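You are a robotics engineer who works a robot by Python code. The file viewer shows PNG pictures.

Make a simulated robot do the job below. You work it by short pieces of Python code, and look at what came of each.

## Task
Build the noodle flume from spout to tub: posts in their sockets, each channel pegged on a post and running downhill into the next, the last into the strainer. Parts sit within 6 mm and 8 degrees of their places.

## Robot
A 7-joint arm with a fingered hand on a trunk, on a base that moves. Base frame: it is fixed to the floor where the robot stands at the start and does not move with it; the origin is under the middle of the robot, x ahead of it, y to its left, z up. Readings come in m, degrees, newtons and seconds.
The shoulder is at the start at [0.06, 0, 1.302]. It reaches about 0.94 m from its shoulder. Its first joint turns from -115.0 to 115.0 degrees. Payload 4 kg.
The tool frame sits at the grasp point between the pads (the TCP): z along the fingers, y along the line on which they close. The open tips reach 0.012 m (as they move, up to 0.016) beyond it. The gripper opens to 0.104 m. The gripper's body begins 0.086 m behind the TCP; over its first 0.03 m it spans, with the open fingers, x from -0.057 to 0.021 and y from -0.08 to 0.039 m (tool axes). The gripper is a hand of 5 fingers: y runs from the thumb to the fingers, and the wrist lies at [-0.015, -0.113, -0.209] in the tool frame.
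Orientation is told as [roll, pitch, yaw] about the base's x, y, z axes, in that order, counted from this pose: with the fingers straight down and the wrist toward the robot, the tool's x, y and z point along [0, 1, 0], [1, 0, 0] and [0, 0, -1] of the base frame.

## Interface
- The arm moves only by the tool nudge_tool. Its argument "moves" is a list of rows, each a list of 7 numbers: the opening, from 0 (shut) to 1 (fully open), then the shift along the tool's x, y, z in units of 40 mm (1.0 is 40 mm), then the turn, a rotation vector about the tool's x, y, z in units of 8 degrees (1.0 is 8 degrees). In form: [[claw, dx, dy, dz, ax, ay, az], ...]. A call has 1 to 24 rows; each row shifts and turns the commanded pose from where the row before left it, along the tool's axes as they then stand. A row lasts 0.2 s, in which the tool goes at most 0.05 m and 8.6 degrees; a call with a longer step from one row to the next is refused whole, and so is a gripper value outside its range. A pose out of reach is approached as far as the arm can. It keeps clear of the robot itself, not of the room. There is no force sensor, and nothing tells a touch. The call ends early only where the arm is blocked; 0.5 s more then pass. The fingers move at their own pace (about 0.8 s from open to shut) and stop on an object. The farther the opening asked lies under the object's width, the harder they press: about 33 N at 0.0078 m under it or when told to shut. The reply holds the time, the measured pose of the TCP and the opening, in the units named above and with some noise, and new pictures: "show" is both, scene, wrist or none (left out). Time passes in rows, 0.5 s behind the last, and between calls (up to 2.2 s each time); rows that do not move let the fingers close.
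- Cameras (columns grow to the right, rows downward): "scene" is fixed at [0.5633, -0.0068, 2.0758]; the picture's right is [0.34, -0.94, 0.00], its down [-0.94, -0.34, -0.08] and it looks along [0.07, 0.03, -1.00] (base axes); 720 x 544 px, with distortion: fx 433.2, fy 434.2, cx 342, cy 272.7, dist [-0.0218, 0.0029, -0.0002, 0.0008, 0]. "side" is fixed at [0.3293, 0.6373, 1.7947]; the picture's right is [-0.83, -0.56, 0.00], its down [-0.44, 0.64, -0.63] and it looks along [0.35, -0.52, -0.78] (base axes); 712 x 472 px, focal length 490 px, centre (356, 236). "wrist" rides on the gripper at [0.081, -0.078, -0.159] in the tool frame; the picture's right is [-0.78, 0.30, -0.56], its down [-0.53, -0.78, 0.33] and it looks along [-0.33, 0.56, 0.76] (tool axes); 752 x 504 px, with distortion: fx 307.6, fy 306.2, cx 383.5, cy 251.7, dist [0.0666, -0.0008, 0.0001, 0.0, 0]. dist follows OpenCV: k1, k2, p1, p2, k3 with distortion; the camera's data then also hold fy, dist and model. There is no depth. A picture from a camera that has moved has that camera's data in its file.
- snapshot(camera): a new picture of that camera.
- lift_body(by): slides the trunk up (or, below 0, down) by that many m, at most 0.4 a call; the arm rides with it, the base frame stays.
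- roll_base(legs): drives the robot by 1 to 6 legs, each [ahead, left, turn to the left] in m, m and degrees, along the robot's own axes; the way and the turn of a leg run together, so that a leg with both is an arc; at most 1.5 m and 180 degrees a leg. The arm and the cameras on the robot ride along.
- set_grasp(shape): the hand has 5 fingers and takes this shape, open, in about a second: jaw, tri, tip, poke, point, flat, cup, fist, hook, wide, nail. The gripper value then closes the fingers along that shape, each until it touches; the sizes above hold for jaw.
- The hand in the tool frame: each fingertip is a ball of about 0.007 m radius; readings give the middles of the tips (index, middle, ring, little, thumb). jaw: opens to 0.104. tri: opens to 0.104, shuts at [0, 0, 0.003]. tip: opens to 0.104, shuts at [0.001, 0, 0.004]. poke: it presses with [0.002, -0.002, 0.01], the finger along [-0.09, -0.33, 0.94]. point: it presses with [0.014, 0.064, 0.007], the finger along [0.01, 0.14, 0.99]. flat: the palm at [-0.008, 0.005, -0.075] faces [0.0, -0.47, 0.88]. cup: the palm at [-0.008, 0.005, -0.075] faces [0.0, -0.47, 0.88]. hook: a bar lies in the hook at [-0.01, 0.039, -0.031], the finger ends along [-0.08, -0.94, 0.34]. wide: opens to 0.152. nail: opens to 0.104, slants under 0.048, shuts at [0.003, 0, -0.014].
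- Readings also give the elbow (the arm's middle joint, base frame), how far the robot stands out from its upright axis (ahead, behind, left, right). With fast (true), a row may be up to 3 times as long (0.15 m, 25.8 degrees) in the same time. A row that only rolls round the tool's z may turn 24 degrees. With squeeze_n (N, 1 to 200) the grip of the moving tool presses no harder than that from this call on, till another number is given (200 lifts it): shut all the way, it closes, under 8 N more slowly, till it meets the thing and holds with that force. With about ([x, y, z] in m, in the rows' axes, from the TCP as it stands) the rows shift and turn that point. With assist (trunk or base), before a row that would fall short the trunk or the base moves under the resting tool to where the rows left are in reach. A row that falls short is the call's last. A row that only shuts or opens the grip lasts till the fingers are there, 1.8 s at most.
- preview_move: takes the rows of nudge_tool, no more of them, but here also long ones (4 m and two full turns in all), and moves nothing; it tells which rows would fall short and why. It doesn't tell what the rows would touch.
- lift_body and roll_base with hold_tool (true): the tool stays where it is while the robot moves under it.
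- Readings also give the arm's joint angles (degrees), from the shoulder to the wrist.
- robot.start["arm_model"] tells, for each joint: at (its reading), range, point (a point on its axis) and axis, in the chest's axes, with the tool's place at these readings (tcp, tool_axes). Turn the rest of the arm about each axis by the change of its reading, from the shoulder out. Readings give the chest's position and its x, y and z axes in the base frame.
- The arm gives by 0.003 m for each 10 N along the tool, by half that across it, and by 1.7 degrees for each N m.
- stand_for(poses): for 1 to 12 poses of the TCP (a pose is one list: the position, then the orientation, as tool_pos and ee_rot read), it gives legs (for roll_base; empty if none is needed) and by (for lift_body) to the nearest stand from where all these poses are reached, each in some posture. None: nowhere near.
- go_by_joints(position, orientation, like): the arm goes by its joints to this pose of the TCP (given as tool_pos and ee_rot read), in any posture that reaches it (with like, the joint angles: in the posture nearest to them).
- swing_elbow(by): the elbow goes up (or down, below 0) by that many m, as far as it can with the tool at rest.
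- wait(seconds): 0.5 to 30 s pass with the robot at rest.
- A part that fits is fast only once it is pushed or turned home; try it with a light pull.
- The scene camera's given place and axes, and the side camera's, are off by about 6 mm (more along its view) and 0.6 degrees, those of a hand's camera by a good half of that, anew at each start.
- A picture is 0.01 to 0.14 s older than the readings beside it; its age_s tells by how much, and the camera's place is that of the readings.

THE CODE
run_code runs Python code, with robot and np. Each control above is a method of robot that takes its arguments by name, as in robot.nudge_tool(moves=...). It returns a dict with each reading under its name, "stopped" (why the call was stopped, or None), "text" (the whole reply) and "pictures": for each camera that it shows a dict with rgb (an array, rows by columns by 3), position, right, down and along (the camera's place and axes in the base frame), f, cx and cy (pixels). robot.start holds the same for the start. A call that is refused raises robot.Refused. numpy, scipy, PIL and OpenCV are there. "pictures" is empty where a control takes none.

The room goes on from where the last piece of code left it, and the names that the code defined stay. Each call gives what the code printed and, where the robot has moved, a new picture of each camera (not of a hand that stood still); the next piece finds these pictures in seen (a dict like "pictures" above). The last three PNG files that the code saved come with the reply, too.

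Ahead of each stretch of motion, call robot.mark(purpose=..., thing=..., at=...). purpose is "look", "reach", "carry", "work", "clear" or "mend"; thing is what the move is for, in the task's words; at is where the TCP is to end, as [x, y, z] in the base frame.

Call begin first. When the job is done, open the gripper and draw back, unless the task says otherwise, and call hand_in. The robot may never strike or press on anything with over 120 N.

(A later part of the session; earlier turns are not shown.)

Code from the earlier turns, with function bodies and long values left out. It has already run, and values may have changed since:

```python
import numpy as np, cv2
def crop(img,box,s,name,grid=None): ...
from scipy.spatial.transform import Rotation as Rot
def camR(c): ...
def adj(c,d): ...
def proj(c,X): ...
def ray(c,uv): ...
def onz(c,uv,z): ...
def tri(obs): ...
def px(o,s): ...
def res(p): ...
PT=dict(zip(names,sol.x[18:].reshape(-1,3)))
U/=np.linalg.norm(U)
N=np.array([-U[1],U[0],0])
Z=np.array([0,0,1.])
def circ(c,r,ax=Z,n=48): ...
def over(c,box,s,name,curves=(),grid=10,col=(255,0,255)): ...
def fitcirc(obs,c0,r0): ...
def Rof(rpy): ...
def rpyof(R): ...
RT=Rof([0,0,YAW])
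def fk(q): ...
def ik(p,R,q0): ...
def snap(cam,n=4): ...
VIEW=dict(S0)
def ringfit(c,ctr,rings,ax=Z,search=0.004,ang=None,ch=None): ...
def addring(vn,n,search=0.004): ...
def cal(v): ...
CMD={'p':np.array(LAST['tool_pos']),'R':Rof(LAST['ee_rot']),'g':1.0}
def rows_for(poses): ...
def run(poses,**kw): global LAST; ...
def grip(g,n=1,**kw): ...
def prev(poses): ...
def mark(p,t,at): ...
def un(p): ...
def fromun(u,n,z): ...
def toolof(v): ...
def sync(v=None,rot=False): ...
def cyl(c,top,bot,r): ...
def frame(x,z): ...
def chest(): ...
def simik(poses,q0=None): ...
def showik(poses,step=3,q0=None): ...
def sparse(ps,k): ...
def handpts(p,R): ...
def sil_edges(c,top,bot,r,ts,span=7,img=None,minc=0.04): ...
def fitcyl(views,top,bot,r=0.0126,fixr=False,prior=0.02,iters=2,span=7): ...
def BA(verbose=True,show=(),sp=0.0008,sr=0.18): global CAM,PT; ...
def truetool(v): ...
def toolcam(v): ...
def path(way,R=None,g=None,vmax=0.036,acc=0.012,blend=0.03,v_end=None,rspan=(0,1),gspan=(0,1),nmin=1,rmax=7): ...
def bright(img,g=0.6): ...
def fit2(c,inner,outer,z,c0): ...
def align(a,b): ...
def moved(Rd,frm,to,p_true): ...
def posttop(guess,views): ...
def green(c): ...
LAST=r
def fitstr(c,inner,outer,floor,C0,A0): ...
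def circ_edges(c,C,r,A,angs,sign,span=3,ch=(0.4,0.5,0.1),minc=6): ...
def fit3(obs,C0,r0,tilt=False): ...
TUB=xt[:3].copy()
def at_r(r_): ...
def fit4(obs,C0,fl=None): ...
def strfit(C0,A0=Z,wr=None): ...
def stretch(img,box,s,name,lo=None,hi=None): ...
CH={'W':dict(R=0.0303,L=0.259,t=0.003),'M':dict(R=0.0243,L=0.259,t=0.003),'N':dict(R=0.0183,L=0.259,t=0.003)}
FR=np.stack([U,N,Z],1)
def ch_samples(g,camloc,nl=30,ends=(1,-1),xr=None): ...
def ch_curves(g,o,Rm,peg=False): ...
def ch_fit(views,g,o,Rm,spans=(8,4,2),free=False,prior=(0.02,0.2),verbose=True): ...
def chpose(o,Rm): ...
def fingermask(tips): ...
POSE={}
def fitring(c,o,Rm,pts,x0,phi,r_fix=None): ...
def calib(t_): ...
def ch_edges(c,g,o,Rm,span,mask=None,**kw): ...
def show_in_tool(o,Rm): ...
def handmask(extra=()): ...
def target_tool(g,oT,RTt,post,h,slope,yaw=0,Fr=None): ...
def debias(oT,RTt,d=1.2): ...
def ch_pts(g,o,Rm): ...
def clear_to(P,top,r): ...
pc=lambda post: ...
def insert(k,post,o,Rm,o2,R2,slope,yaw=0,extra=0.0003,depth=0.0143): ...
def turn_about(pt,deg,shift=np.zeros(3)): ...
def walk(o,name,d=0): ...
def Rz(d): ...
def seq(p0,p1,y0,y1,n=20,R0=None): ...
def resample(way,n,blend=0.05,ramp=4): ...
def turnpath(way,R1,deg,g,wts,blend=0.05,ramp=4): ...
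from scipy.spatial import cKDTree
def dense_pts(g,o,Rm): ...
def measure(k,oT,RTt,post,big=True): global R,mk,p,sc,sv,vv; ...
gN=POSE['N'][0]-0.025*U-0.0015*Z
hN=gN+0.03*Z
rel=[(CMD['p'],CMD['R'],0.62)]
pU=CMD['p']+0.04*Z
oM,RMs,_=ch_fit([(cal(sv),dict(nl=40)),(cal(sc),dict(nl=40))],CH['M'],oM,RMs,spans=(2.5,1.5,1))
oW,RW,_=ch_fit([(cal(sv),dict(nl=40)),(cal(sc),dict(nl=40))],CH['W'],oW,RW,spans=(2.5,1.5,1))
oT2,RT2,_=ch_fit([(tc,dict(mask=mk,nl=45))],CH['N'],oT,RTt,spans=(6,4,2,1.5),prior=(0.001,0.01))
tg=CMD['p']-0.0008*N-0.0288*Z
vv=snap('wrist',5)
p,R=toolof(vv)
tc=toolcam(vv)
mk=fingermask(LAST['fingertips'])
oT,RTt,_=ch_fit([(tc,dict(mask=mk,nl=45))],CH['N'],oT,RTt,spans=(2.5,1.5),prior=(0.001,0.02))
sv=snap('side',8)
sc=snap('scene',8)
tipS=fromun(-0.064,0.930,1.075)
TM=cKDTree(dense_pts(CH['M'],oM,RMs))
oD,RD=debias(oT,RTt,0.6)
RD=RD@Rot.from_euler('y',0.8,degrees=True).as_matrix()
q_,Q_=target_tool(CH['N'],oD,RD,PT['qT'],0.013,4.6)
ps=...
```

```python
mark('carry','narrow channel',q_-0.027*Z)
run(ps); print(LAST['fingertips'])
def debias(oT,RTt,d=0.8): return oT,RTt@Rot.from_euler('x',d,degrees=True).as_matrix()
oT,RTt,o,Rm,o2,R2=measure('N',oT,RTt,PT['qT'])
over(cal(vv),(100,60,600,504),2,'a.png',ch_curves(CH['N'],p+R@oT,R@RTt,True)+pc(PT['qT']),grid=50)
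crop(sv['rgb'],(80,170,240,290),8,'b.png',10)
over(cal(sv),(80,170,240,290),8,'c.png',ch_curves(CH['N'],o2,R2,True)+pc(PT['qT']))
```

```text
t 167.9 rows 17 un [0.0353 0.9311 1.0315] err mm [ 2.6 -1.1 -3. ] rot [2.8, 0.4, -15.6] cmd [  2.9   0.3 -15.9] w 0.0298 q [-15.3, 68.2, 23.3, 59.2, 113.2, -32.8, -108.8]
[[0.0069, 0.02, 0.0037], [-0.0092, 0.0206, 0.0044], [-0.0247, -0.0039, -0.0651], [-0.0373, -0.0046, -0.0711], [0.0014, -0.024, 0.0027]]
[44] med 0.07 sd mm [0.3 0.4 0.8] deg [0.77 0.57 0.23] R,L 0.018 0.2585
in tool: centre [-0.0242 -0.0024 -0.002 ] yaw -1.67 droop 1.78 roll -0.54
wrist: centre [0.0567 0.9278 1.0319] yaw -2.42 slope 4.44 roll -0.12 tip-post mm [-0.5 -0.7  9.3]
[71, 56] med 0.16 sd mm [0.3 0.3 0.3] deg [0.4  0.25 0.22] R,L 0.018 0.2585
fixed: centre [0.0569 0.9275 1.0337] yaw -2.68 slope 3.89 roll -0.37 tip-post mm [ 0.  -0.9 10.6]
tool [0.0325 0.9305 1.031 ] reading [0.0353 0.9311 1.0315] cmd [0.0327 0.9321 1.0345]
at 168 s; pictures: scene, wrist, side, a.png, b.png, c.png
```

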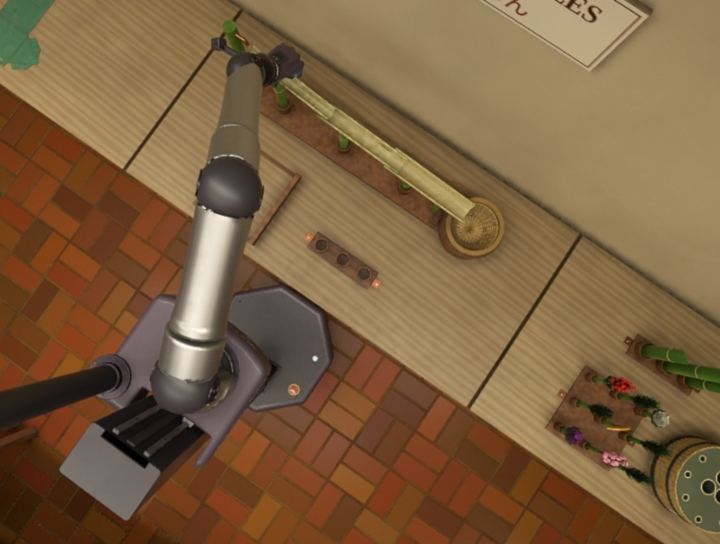

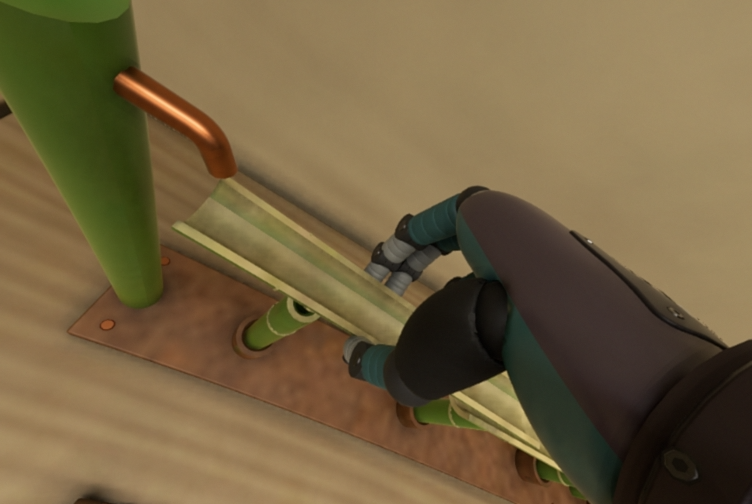

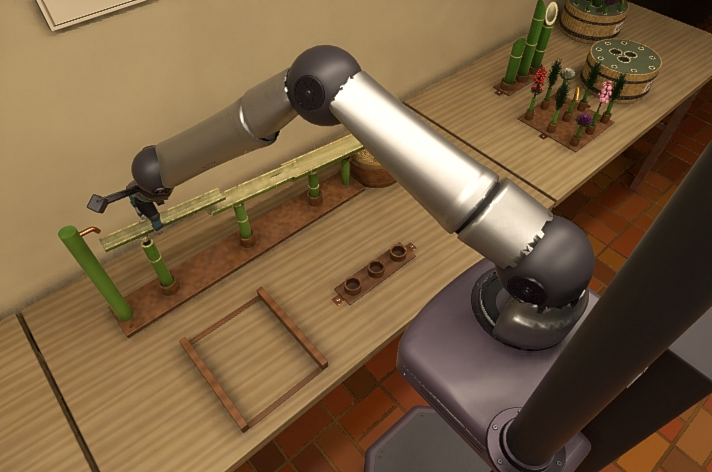

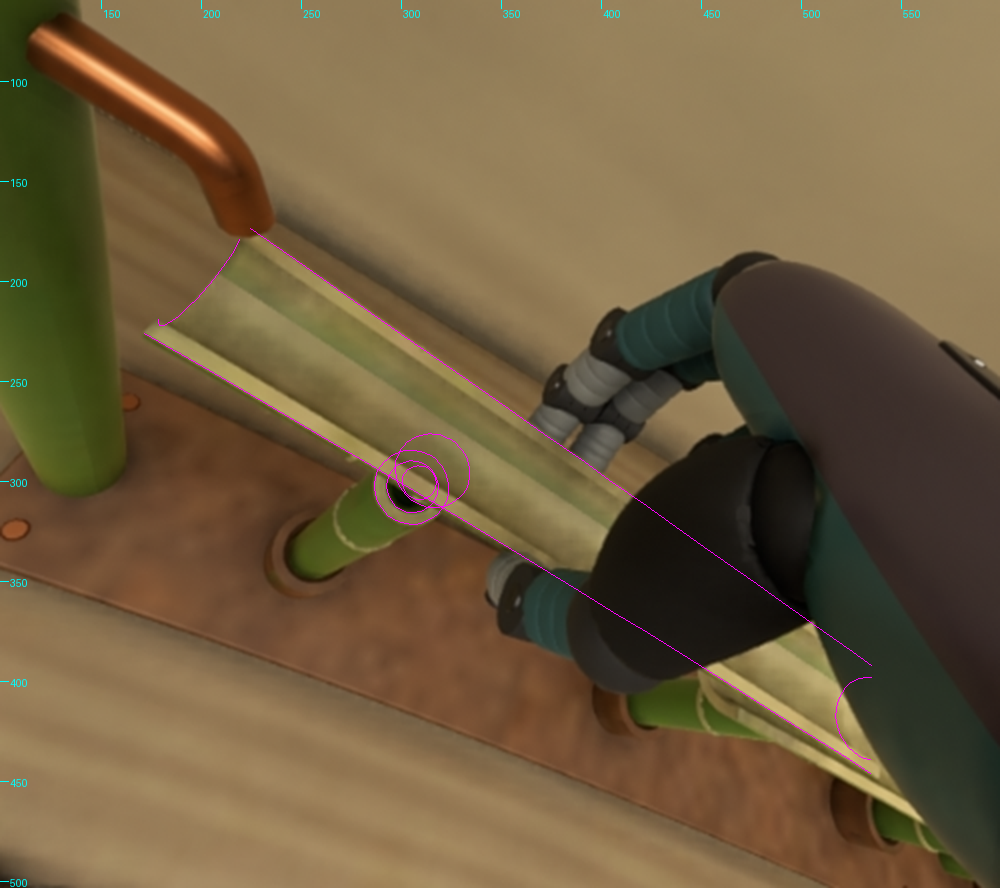

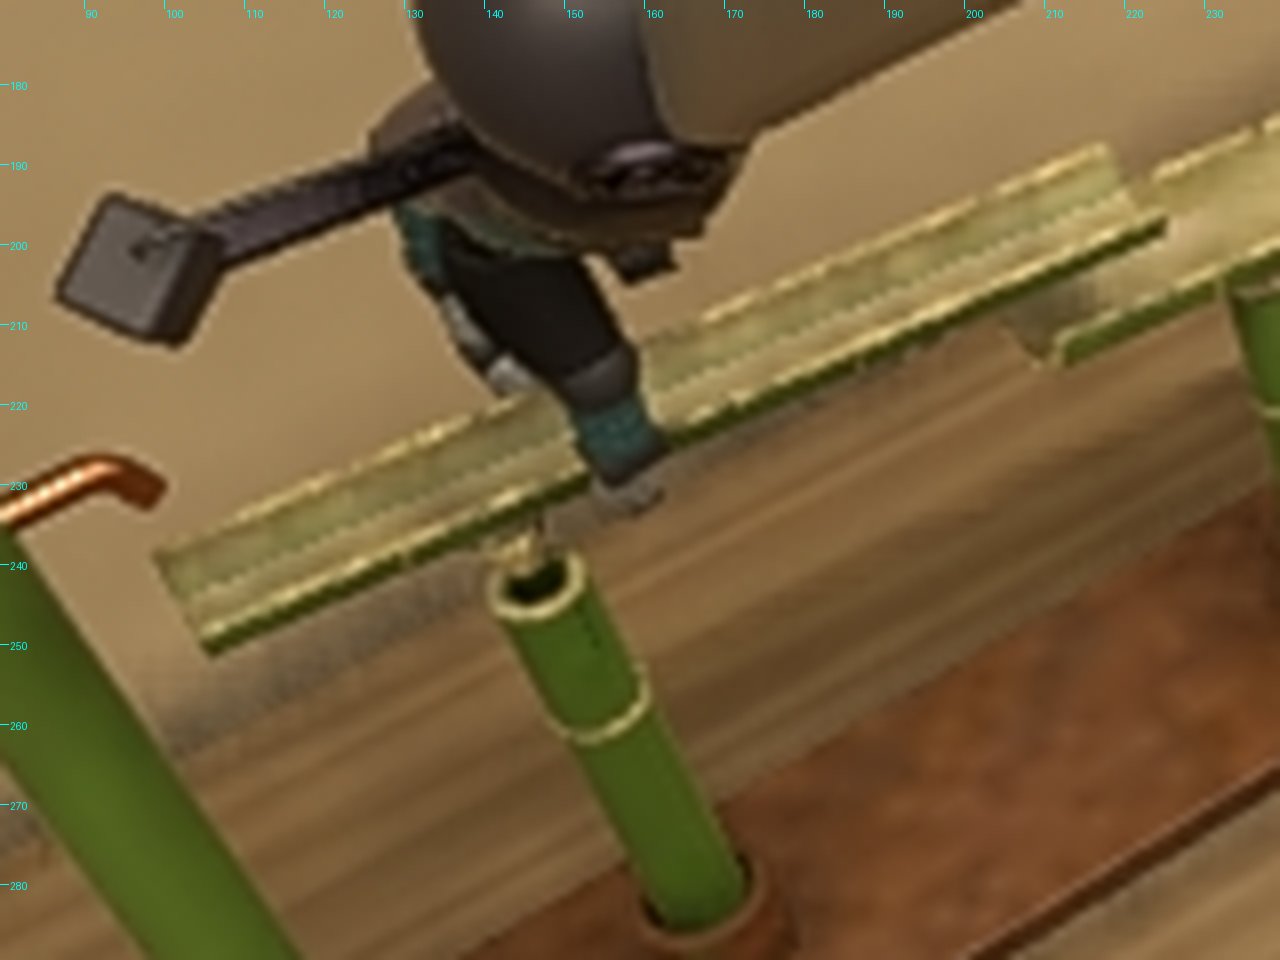

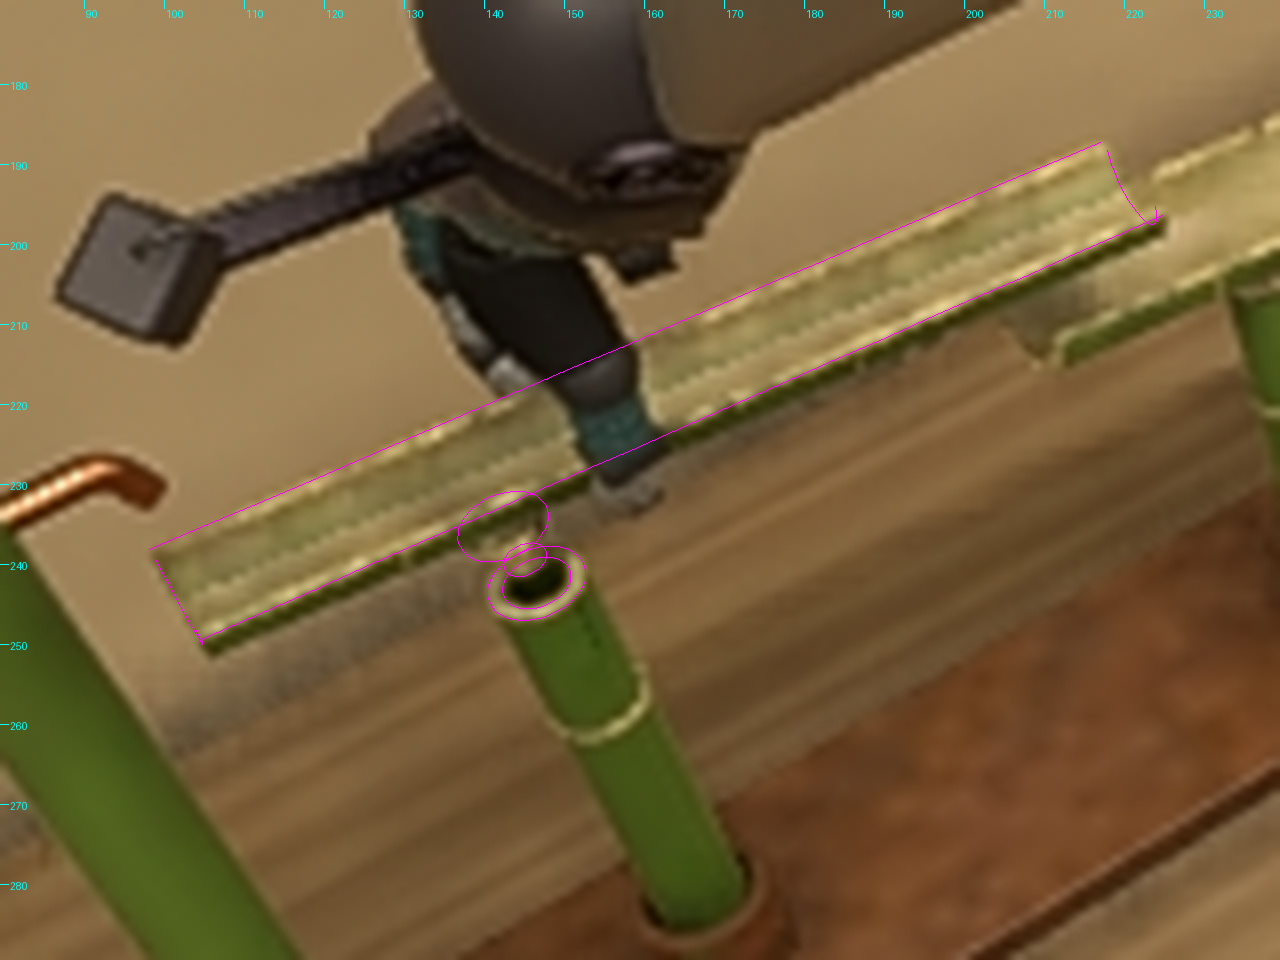

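```python
oM,RMs,_=ch_fit([(cal(sv),dict(nl=40,ends=(),xr=lambda x,sg:-0.08<x<0.085)),(cal(sc),dict(nl=40,ends=(),xr=lambda x,sg:-0.08<x<0.085))],CH['M'],oM,RMs,spans=(2,1),prior=(0.001,0.03)); print('M',chpose(oM,RMs))
TM=cKDTree(dense_pts(CH['M'],oM,RMs))
ps=insert('N',PT['qT'],o,Rm,o2,R2,6.5,yaw=0.1,depth=0.0135)
half=(CMD['p']+(ps[0][0]-CMD['p'])*[0.6,0.6,0.3],CMD['R']@Rot.from_rotvec(0.6*Rot.from_matrix(CMD['R'].T@ps[0][1]).as_rotvec()).as_matrix(),0.0)
ps=[half]+ps
om=(o+o2)/2; oD=R.T@(om-p); RD=R.T@R2; off=p-CMD['p']; Roff=R@CMD['R'].T
for a,Rr,_ in ps:
    a=a+off; Rr=Roff@Rr; oo,RR=a+Rr@oD,Rr@RD
    print(chpose(oo,RR),((un(oo+RR@CH['N']['tip'])-un(PT['qT']))*1000).round(1),'gap M %.4f'%TM.query(dense_pts(CH['N'],oo,RR))[0].min())
run(ps); print(LAST['fingertips'])
oT,RTt,o,Rm,o2,R2=measure('N',oT,RTt,PT['qT'])
over(cal(vv),(100,60,600,504),2,'a.png',ch_curves(CH['N'],p+R@oT,R@RTt,True)+pc(PT['qT']),grid=50)
crop(sv['rgb'],(80,170,240,290),8,'b.png',10)
```

```text
[52, 52] med 0.14 sd mm [1.  0.2 0.3] deg [0.35 0.38 0.25] R,L 0.024 0.2585
M centre [0.2776 0.932  0.9803] yaw 0.46 slope 7.21 roll 0.26
centre [0.0578 0.9296 1.0304] yaw -1.08 slope 5.33 roll -0.24 [ 0.1 -0.3  8.7] gap M 0.0124
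centre [0.0585 0.9308 1.026 ] yaw -0.01 slope 6.28 roll -0.13 [0.2 0.  5.2] gap M 0.0097
centre [0.0585 0.9308 1.0218] yaw -0.01 slope 6.28 roll -0.13 [0.2 0.  1. ] gap M 0.0069
centre [0.0585 0.9308 1.0175] yaw -0.01 slope 6.28 roll -0.13 [ 0.2  0.  -3.3] gap M 0.0046
centre [0.0585 0.9308 1.0133] yaw -0.01 slope 6.28 roll -0.13 [ 0.2  0.  -7.5] gap M 0.0029
centre [0.0585 0.9308 1.0091] yaw -0.01 slope 6.28 roll -0.13 [  0.2   0.  -11.7] gap M 0.0019
centre [0.0585 0.9308 1.0068] yaw -0.01 slope 6.28 roll -0.13 [  0.2   0.  -14.1] gap M 0.0017
t 169.8 rows 7 un [0.0355 0.9331 1.0074] err mm [ 1.2 -1.1 -2.1] rot [5.1, -0.1, -13.3] cmd [  5.3  -0.1 -13.3] w 0.0299 q [-14.4, 70.2, 22.1, 59.6, 112.6, -26.8, -108.9]
[[0.0069, 0.02, 0.0037], [-0.0092, 0.0206, 0.0044], [-0.0247, -0.0039, -0.0651], [-0.0373, -0.0046, -0.0711], [0.0, -0.0243, 0.0028]]
[46] med 0.15 sd mm [0.3 0.4 0.8] deg [0.8  0.57 0.21] R,L 0.018 0.2585
in tool: centre [-0.0244 -0.0016 -0.0015] yaw -0.49 droop 1.28 roll 0.27
wrist: centre [0.0582 0.9329 1.0062] yaw 1.10 slope 6.37 roll 1.21 tip-post mm [ -0.2   1.9 -14.5]
[71, 61] med 0.16 sd mm [0.4 0.2 0.3] deg [0.41 0.22 0.17] R,L 0.018 0.2585
fixed: centre [0.0601 0.9329 1.0095] yaw 1.17 slope 6.16 roll 0.03 tip-post mm [  1.9   1.  -11.5]
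tool [0.0337 0.9338 1.0068] reading [0.0355 0.9331 1.0074] cmd [0.0342 0.9342 1.0095]
at 170 s; pictures: scene, wrist, side, a.png, b.png
```

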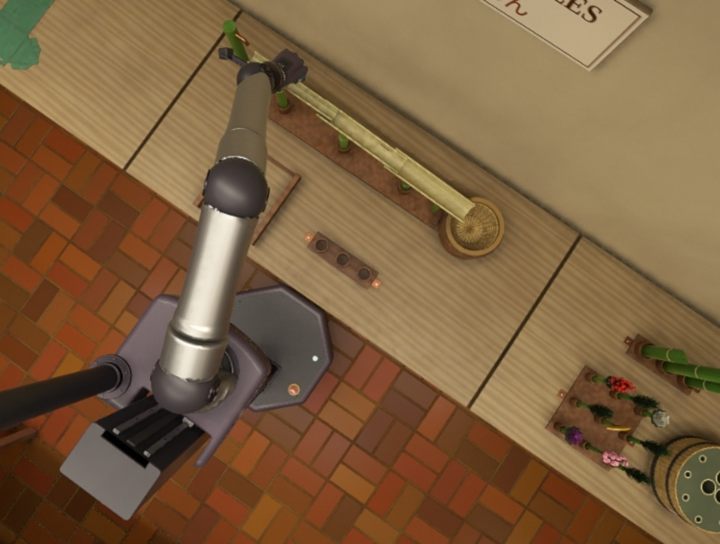

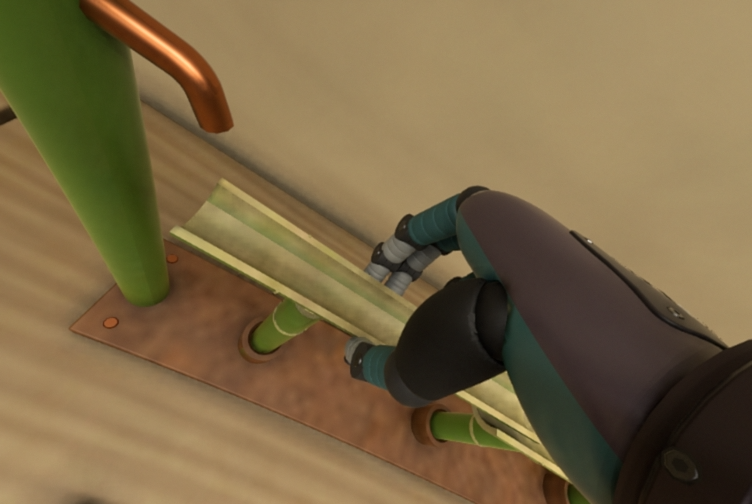

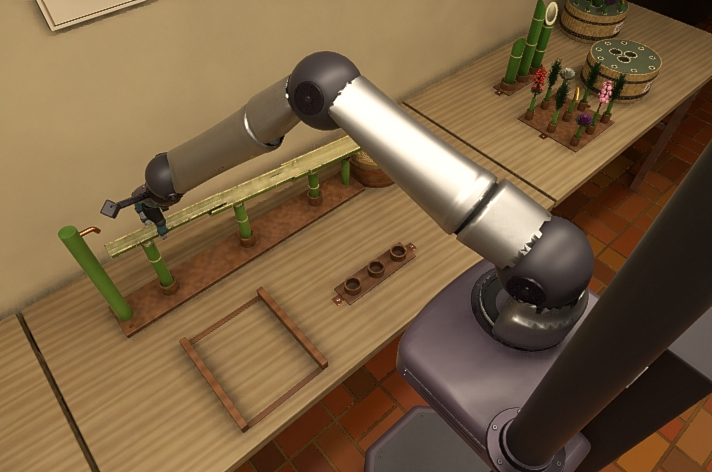

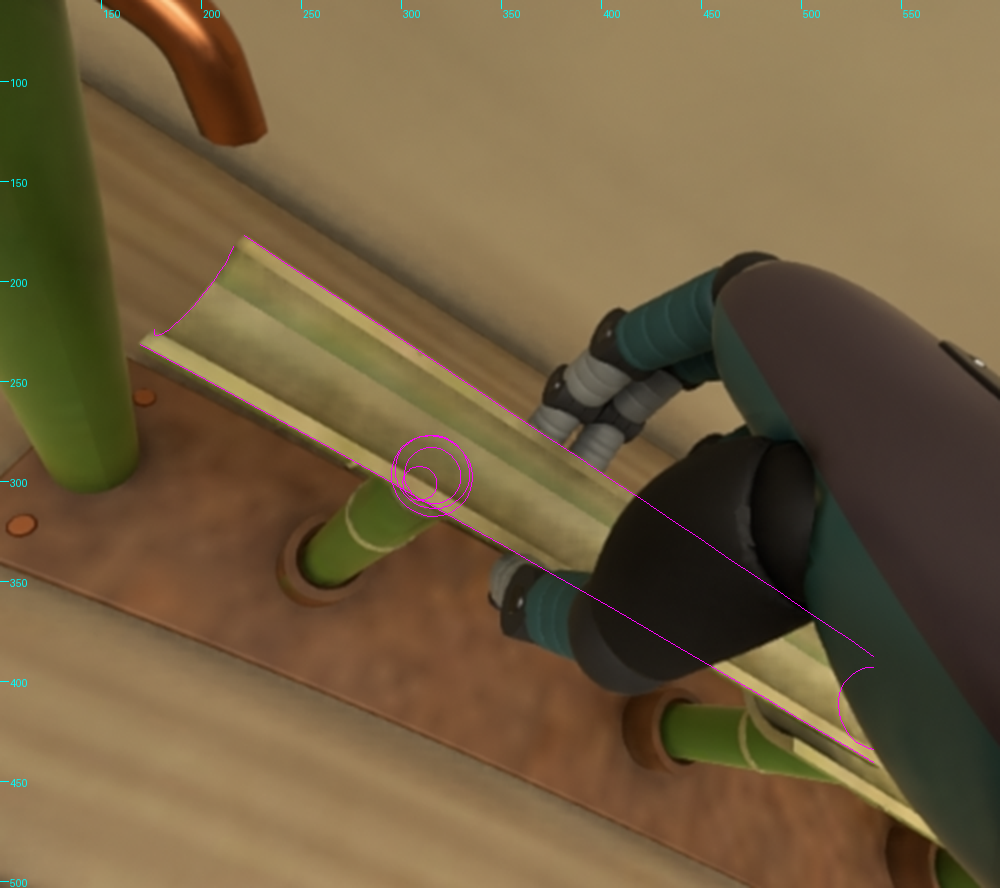

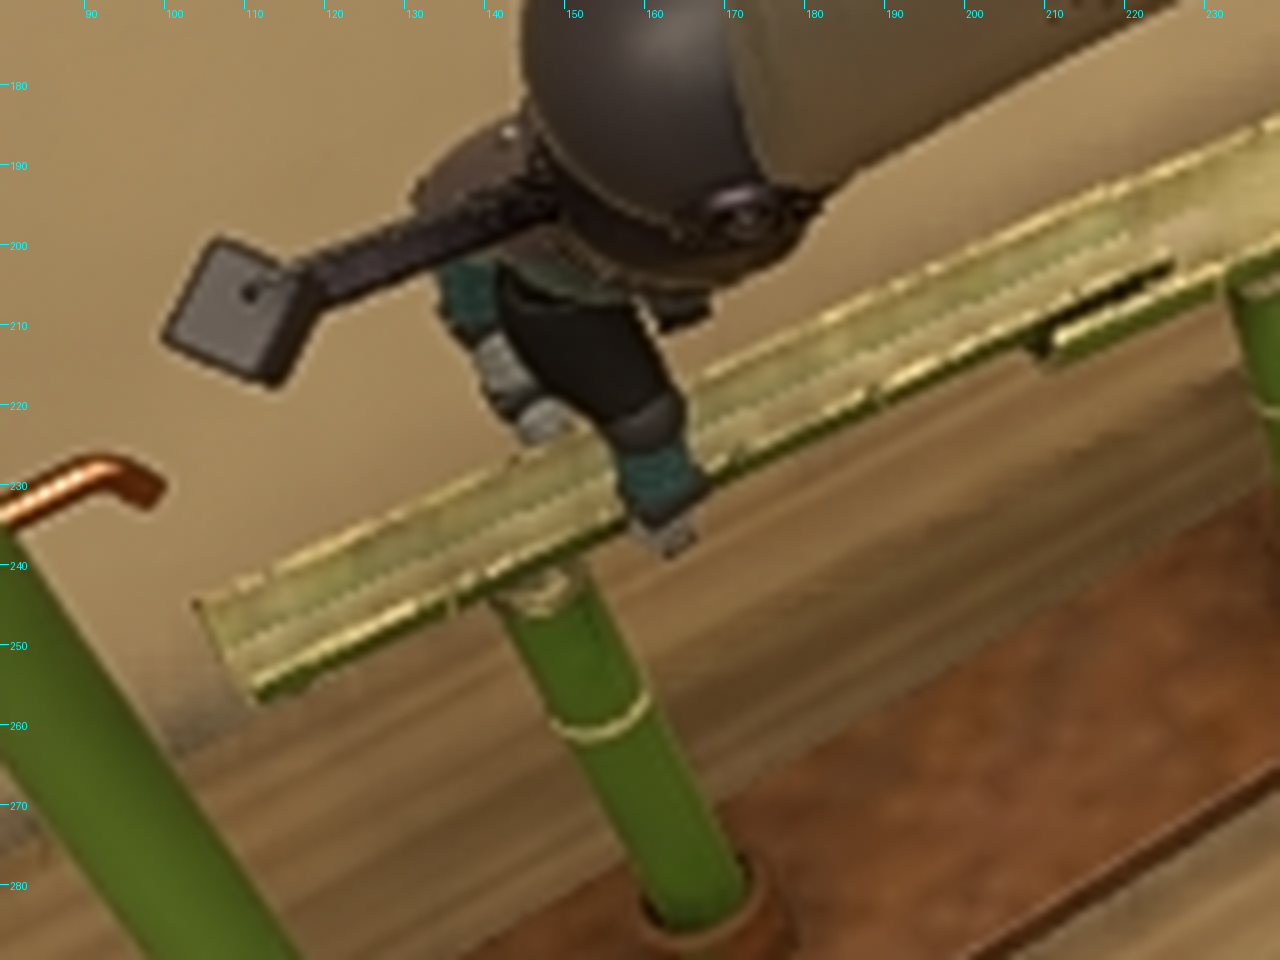

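```python
oN,RNs=o2,R2
pU=CMD['p']+0.042*Z
mark('clear','narrow channel',pU)
rel=[(CMD['p'],CMD['R'],0.52)]
CMD['g']=0.52; ps=rel+path([pU],acc=0.01); CMD['g']=0.0
run(ps)
vv=snap('wrist',5); sv=snap('side',10); sc=snap('scene',10)
V2=[(cal(sv),dict(nl=40)),(cal(sc),dict(nl=40))]
oN,RNs,_=ch_fit(V2,CH['N'],oN,RNs,spans=(2.5,1.5,1)); print('N',chpose(oN,RNs),((un(oN+RNs@CH['N']['tip'])-un(PT['qT']))*1000).round(1))
o3,R3,_=ch_fit(V2+[(cal(vv),dict(mask=fingermask(LAST['fingertips']),nl=45))],CH['N'],oN,RNs,spans=(5,3,1.5),prior=(0.002,0.03)); print('N all',chpose(o3,R3),((un(o3+R3@CH['N']['tip'])-un(PT['qT']))*1000).round(1))
crop(sv['rgb'],(80,170,270,300),7,'b.png',10)
crop(vv['rgb'],(120,150,620,504),3,'a.png',50)
```

```text
t 172.1 rows 5 un [0.0357 0.9338 1.0502] err mm [ 1.5 -0.4 -1.3] rot [5.1, -0.2, -13.3] cmd [  5.3  -0.1 -13.3] w 0.0544 q [-12.6, 66.2, 25.4, 61.2, 114.1, -30.1, -112.1]
[68, 41] med 0.16 sd mm [0.4 0.3 0.4] deg [0.41 0.41 0.38] R,L 0.018 0.2585
N centre [0.0608 0.9315 1.0057] yaw -0.04 slope 7.03 roll -0.03 [  2.    0.7 -14.4]
[69, 41, 58] med 0.2 sd mm [0.1 0.1 0.2] deg [0.29 0.17 0.08] R,L 0.018 0.2585
N all centre [0.0598 0.9313 1.0059] yaw 0.32 slope 7.38 roll -0.51 [  0.9  -0.1 -13.8]
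at 172 s; pictures: scene, wrist, side, b.png, a.png
```

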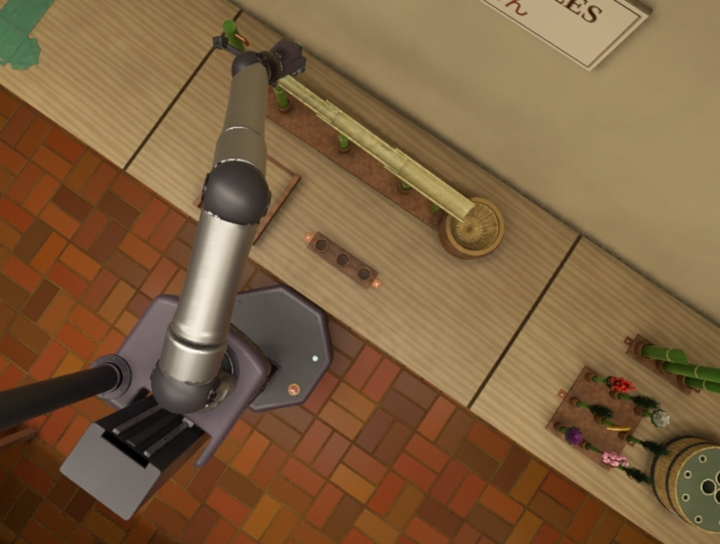

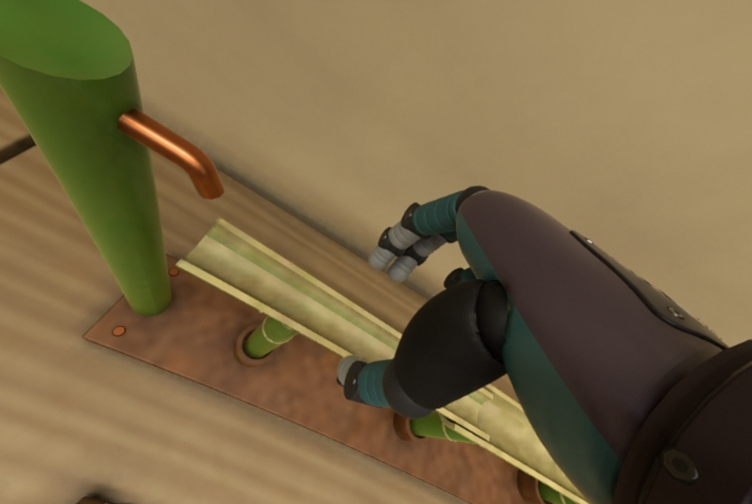

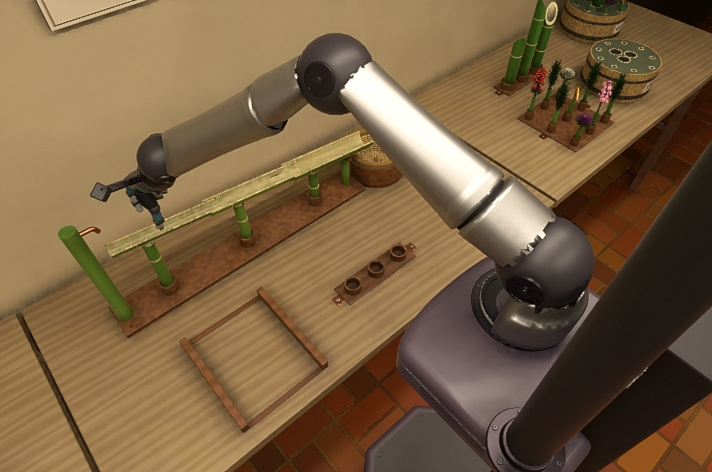

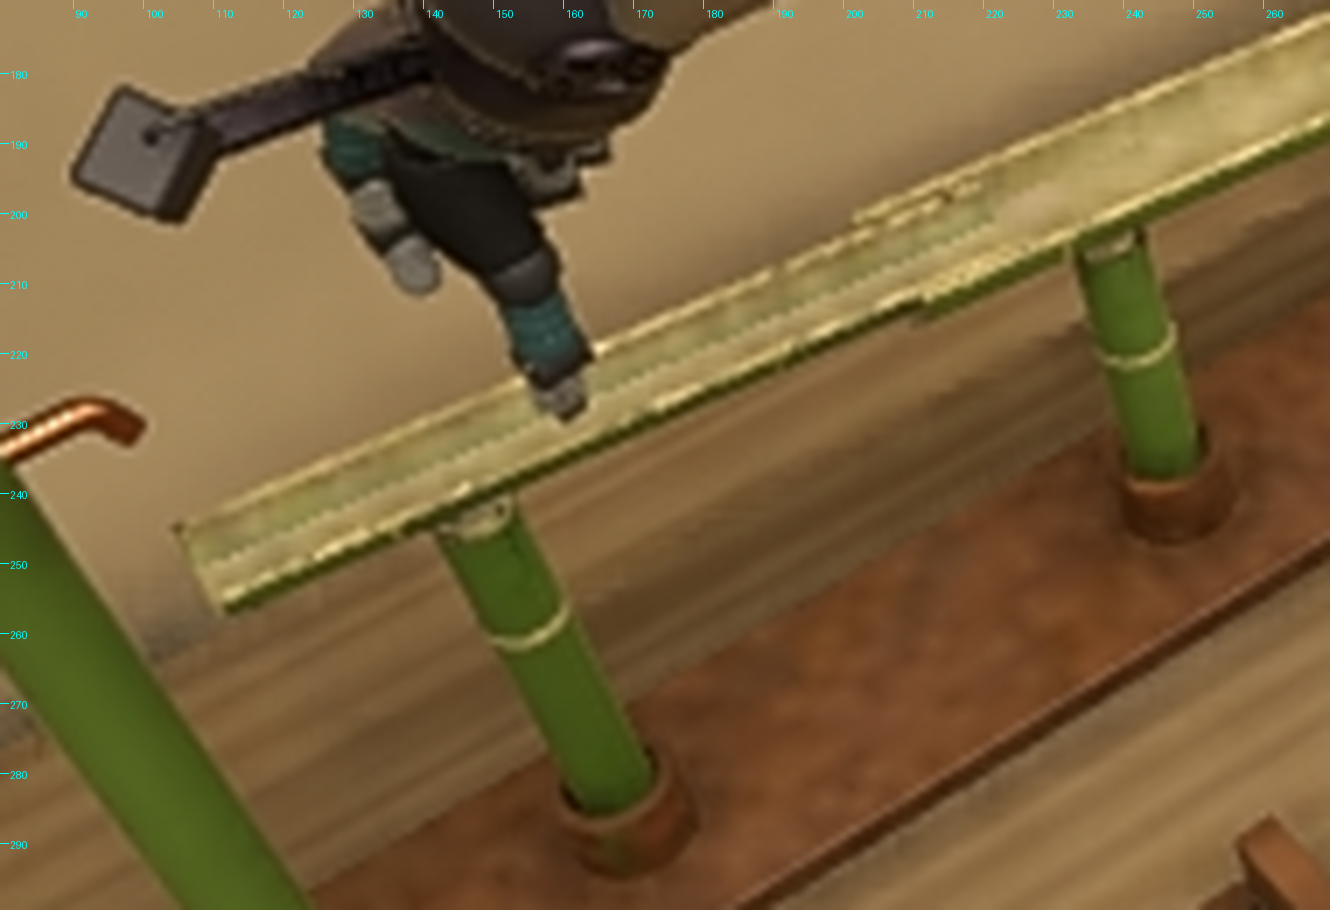

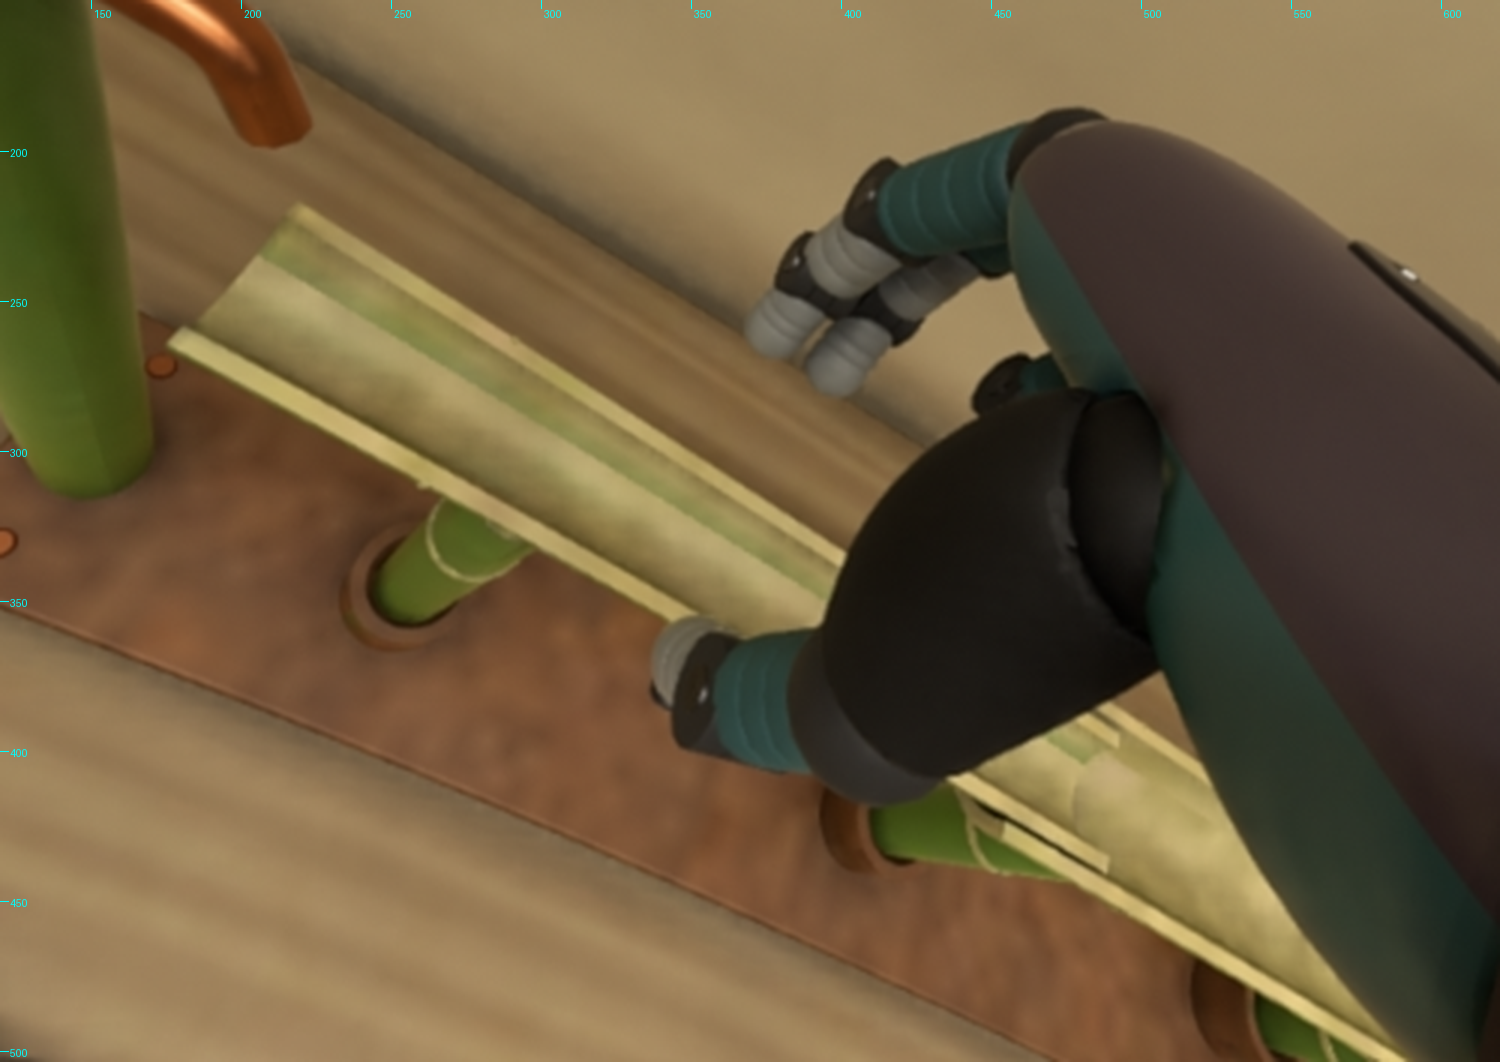

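```python
pE=fromun(0.045,0.70,1.07)
mark('clear','noodle flume',pE)
ps=path([CMD['p']+0.022*Z-0.03*N,pE],R=RT,g=1.0,acc=0.01,vmax=0.036,blend=0.03,gspan=(0.15,1))
run(ps)
vv=snap('wrist',6); sv=snap('side',10); sc=snap('scene',10)
mid=lambda x,sg:-0.085<x<0.085
for k,(o0,R0),post in (('N',(o3,R3),'qT'),('M',(oM,RMs),'qM'),('W',(oW,RW),'qS')):
    o1,R1,_=ch_fit([(cal(sv),dict(nl=40)),(cal(sc),dict(nl=40))],CH[k],o0,R0,spans=(1.5,1),prior=(0.003,0.05),verbose=False)
    print(k,chpose(o1,R1),'tip-post mm',((un(o1+R1@CH[k]['tip'])-un(PT[post]))*1000).round(1))
    POSE[k+'fin']=(o1,R1)
print(strfit(TUB)[0], un(TUB))
cv=sum([ch_curves(CH[k],*POSE[k+'fin']) for k in 'NMW'],[])
crop(sc['rgb'],(210,10,520,275),5,'a.png')
crop(sv['rgb'],(50,110,420,345),4,'b.png')
crop(vv['rgb'],(250,0,752,400),3,'c.png')
```

```text
t 174.5 rows 10 un [0.0459 0.7003 1.0684] err mm [ 0.9  0.3 -1.6] rot [-0.1, 0.0, -14.8] cmd [  0.    0.  -14.9] w 0.0978 q [-33.3, 39.6, 9.3, 108.1, 92.4, -28.1, -61.8]
N centre [0.0607 0.9315 1.0056] yaw 0.35 slope 7.48 roll -0.10 tip-post mm [  1.7   0.4 -14. ]
M centre [0.2765 0.9323 0.9799] yaw 0.30 slope 7.40 roll 0.68 tip-post mm [ -0.    1.  -13.9]
W centre [0.4949 0.9338 0.9552] yaw 0.80 slope 7.26 roll 0.54 tip-post mm [ -0.4   0.4 -13.3]
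[8, 14, 16]
centre [0.6631 0.9363 0.8718] off mm [0.9 1.9 2.6] tilt u,n [-0.2  8.1] r [0.0701 0.0839] rms 3.37 sd [ 0.4  1.   1.5 18.  19.6  0.6  0.5]
(array([ 0.8929, -0.2855,  0.8718]), array([ 0.1353, -0.0329,  0.9903]), array([0.0701, 0.0839])) [0.6622 0.9344 0.8692]
at 181 s; pictures: scene, wrist, side, a.png, b.png, c.png
```

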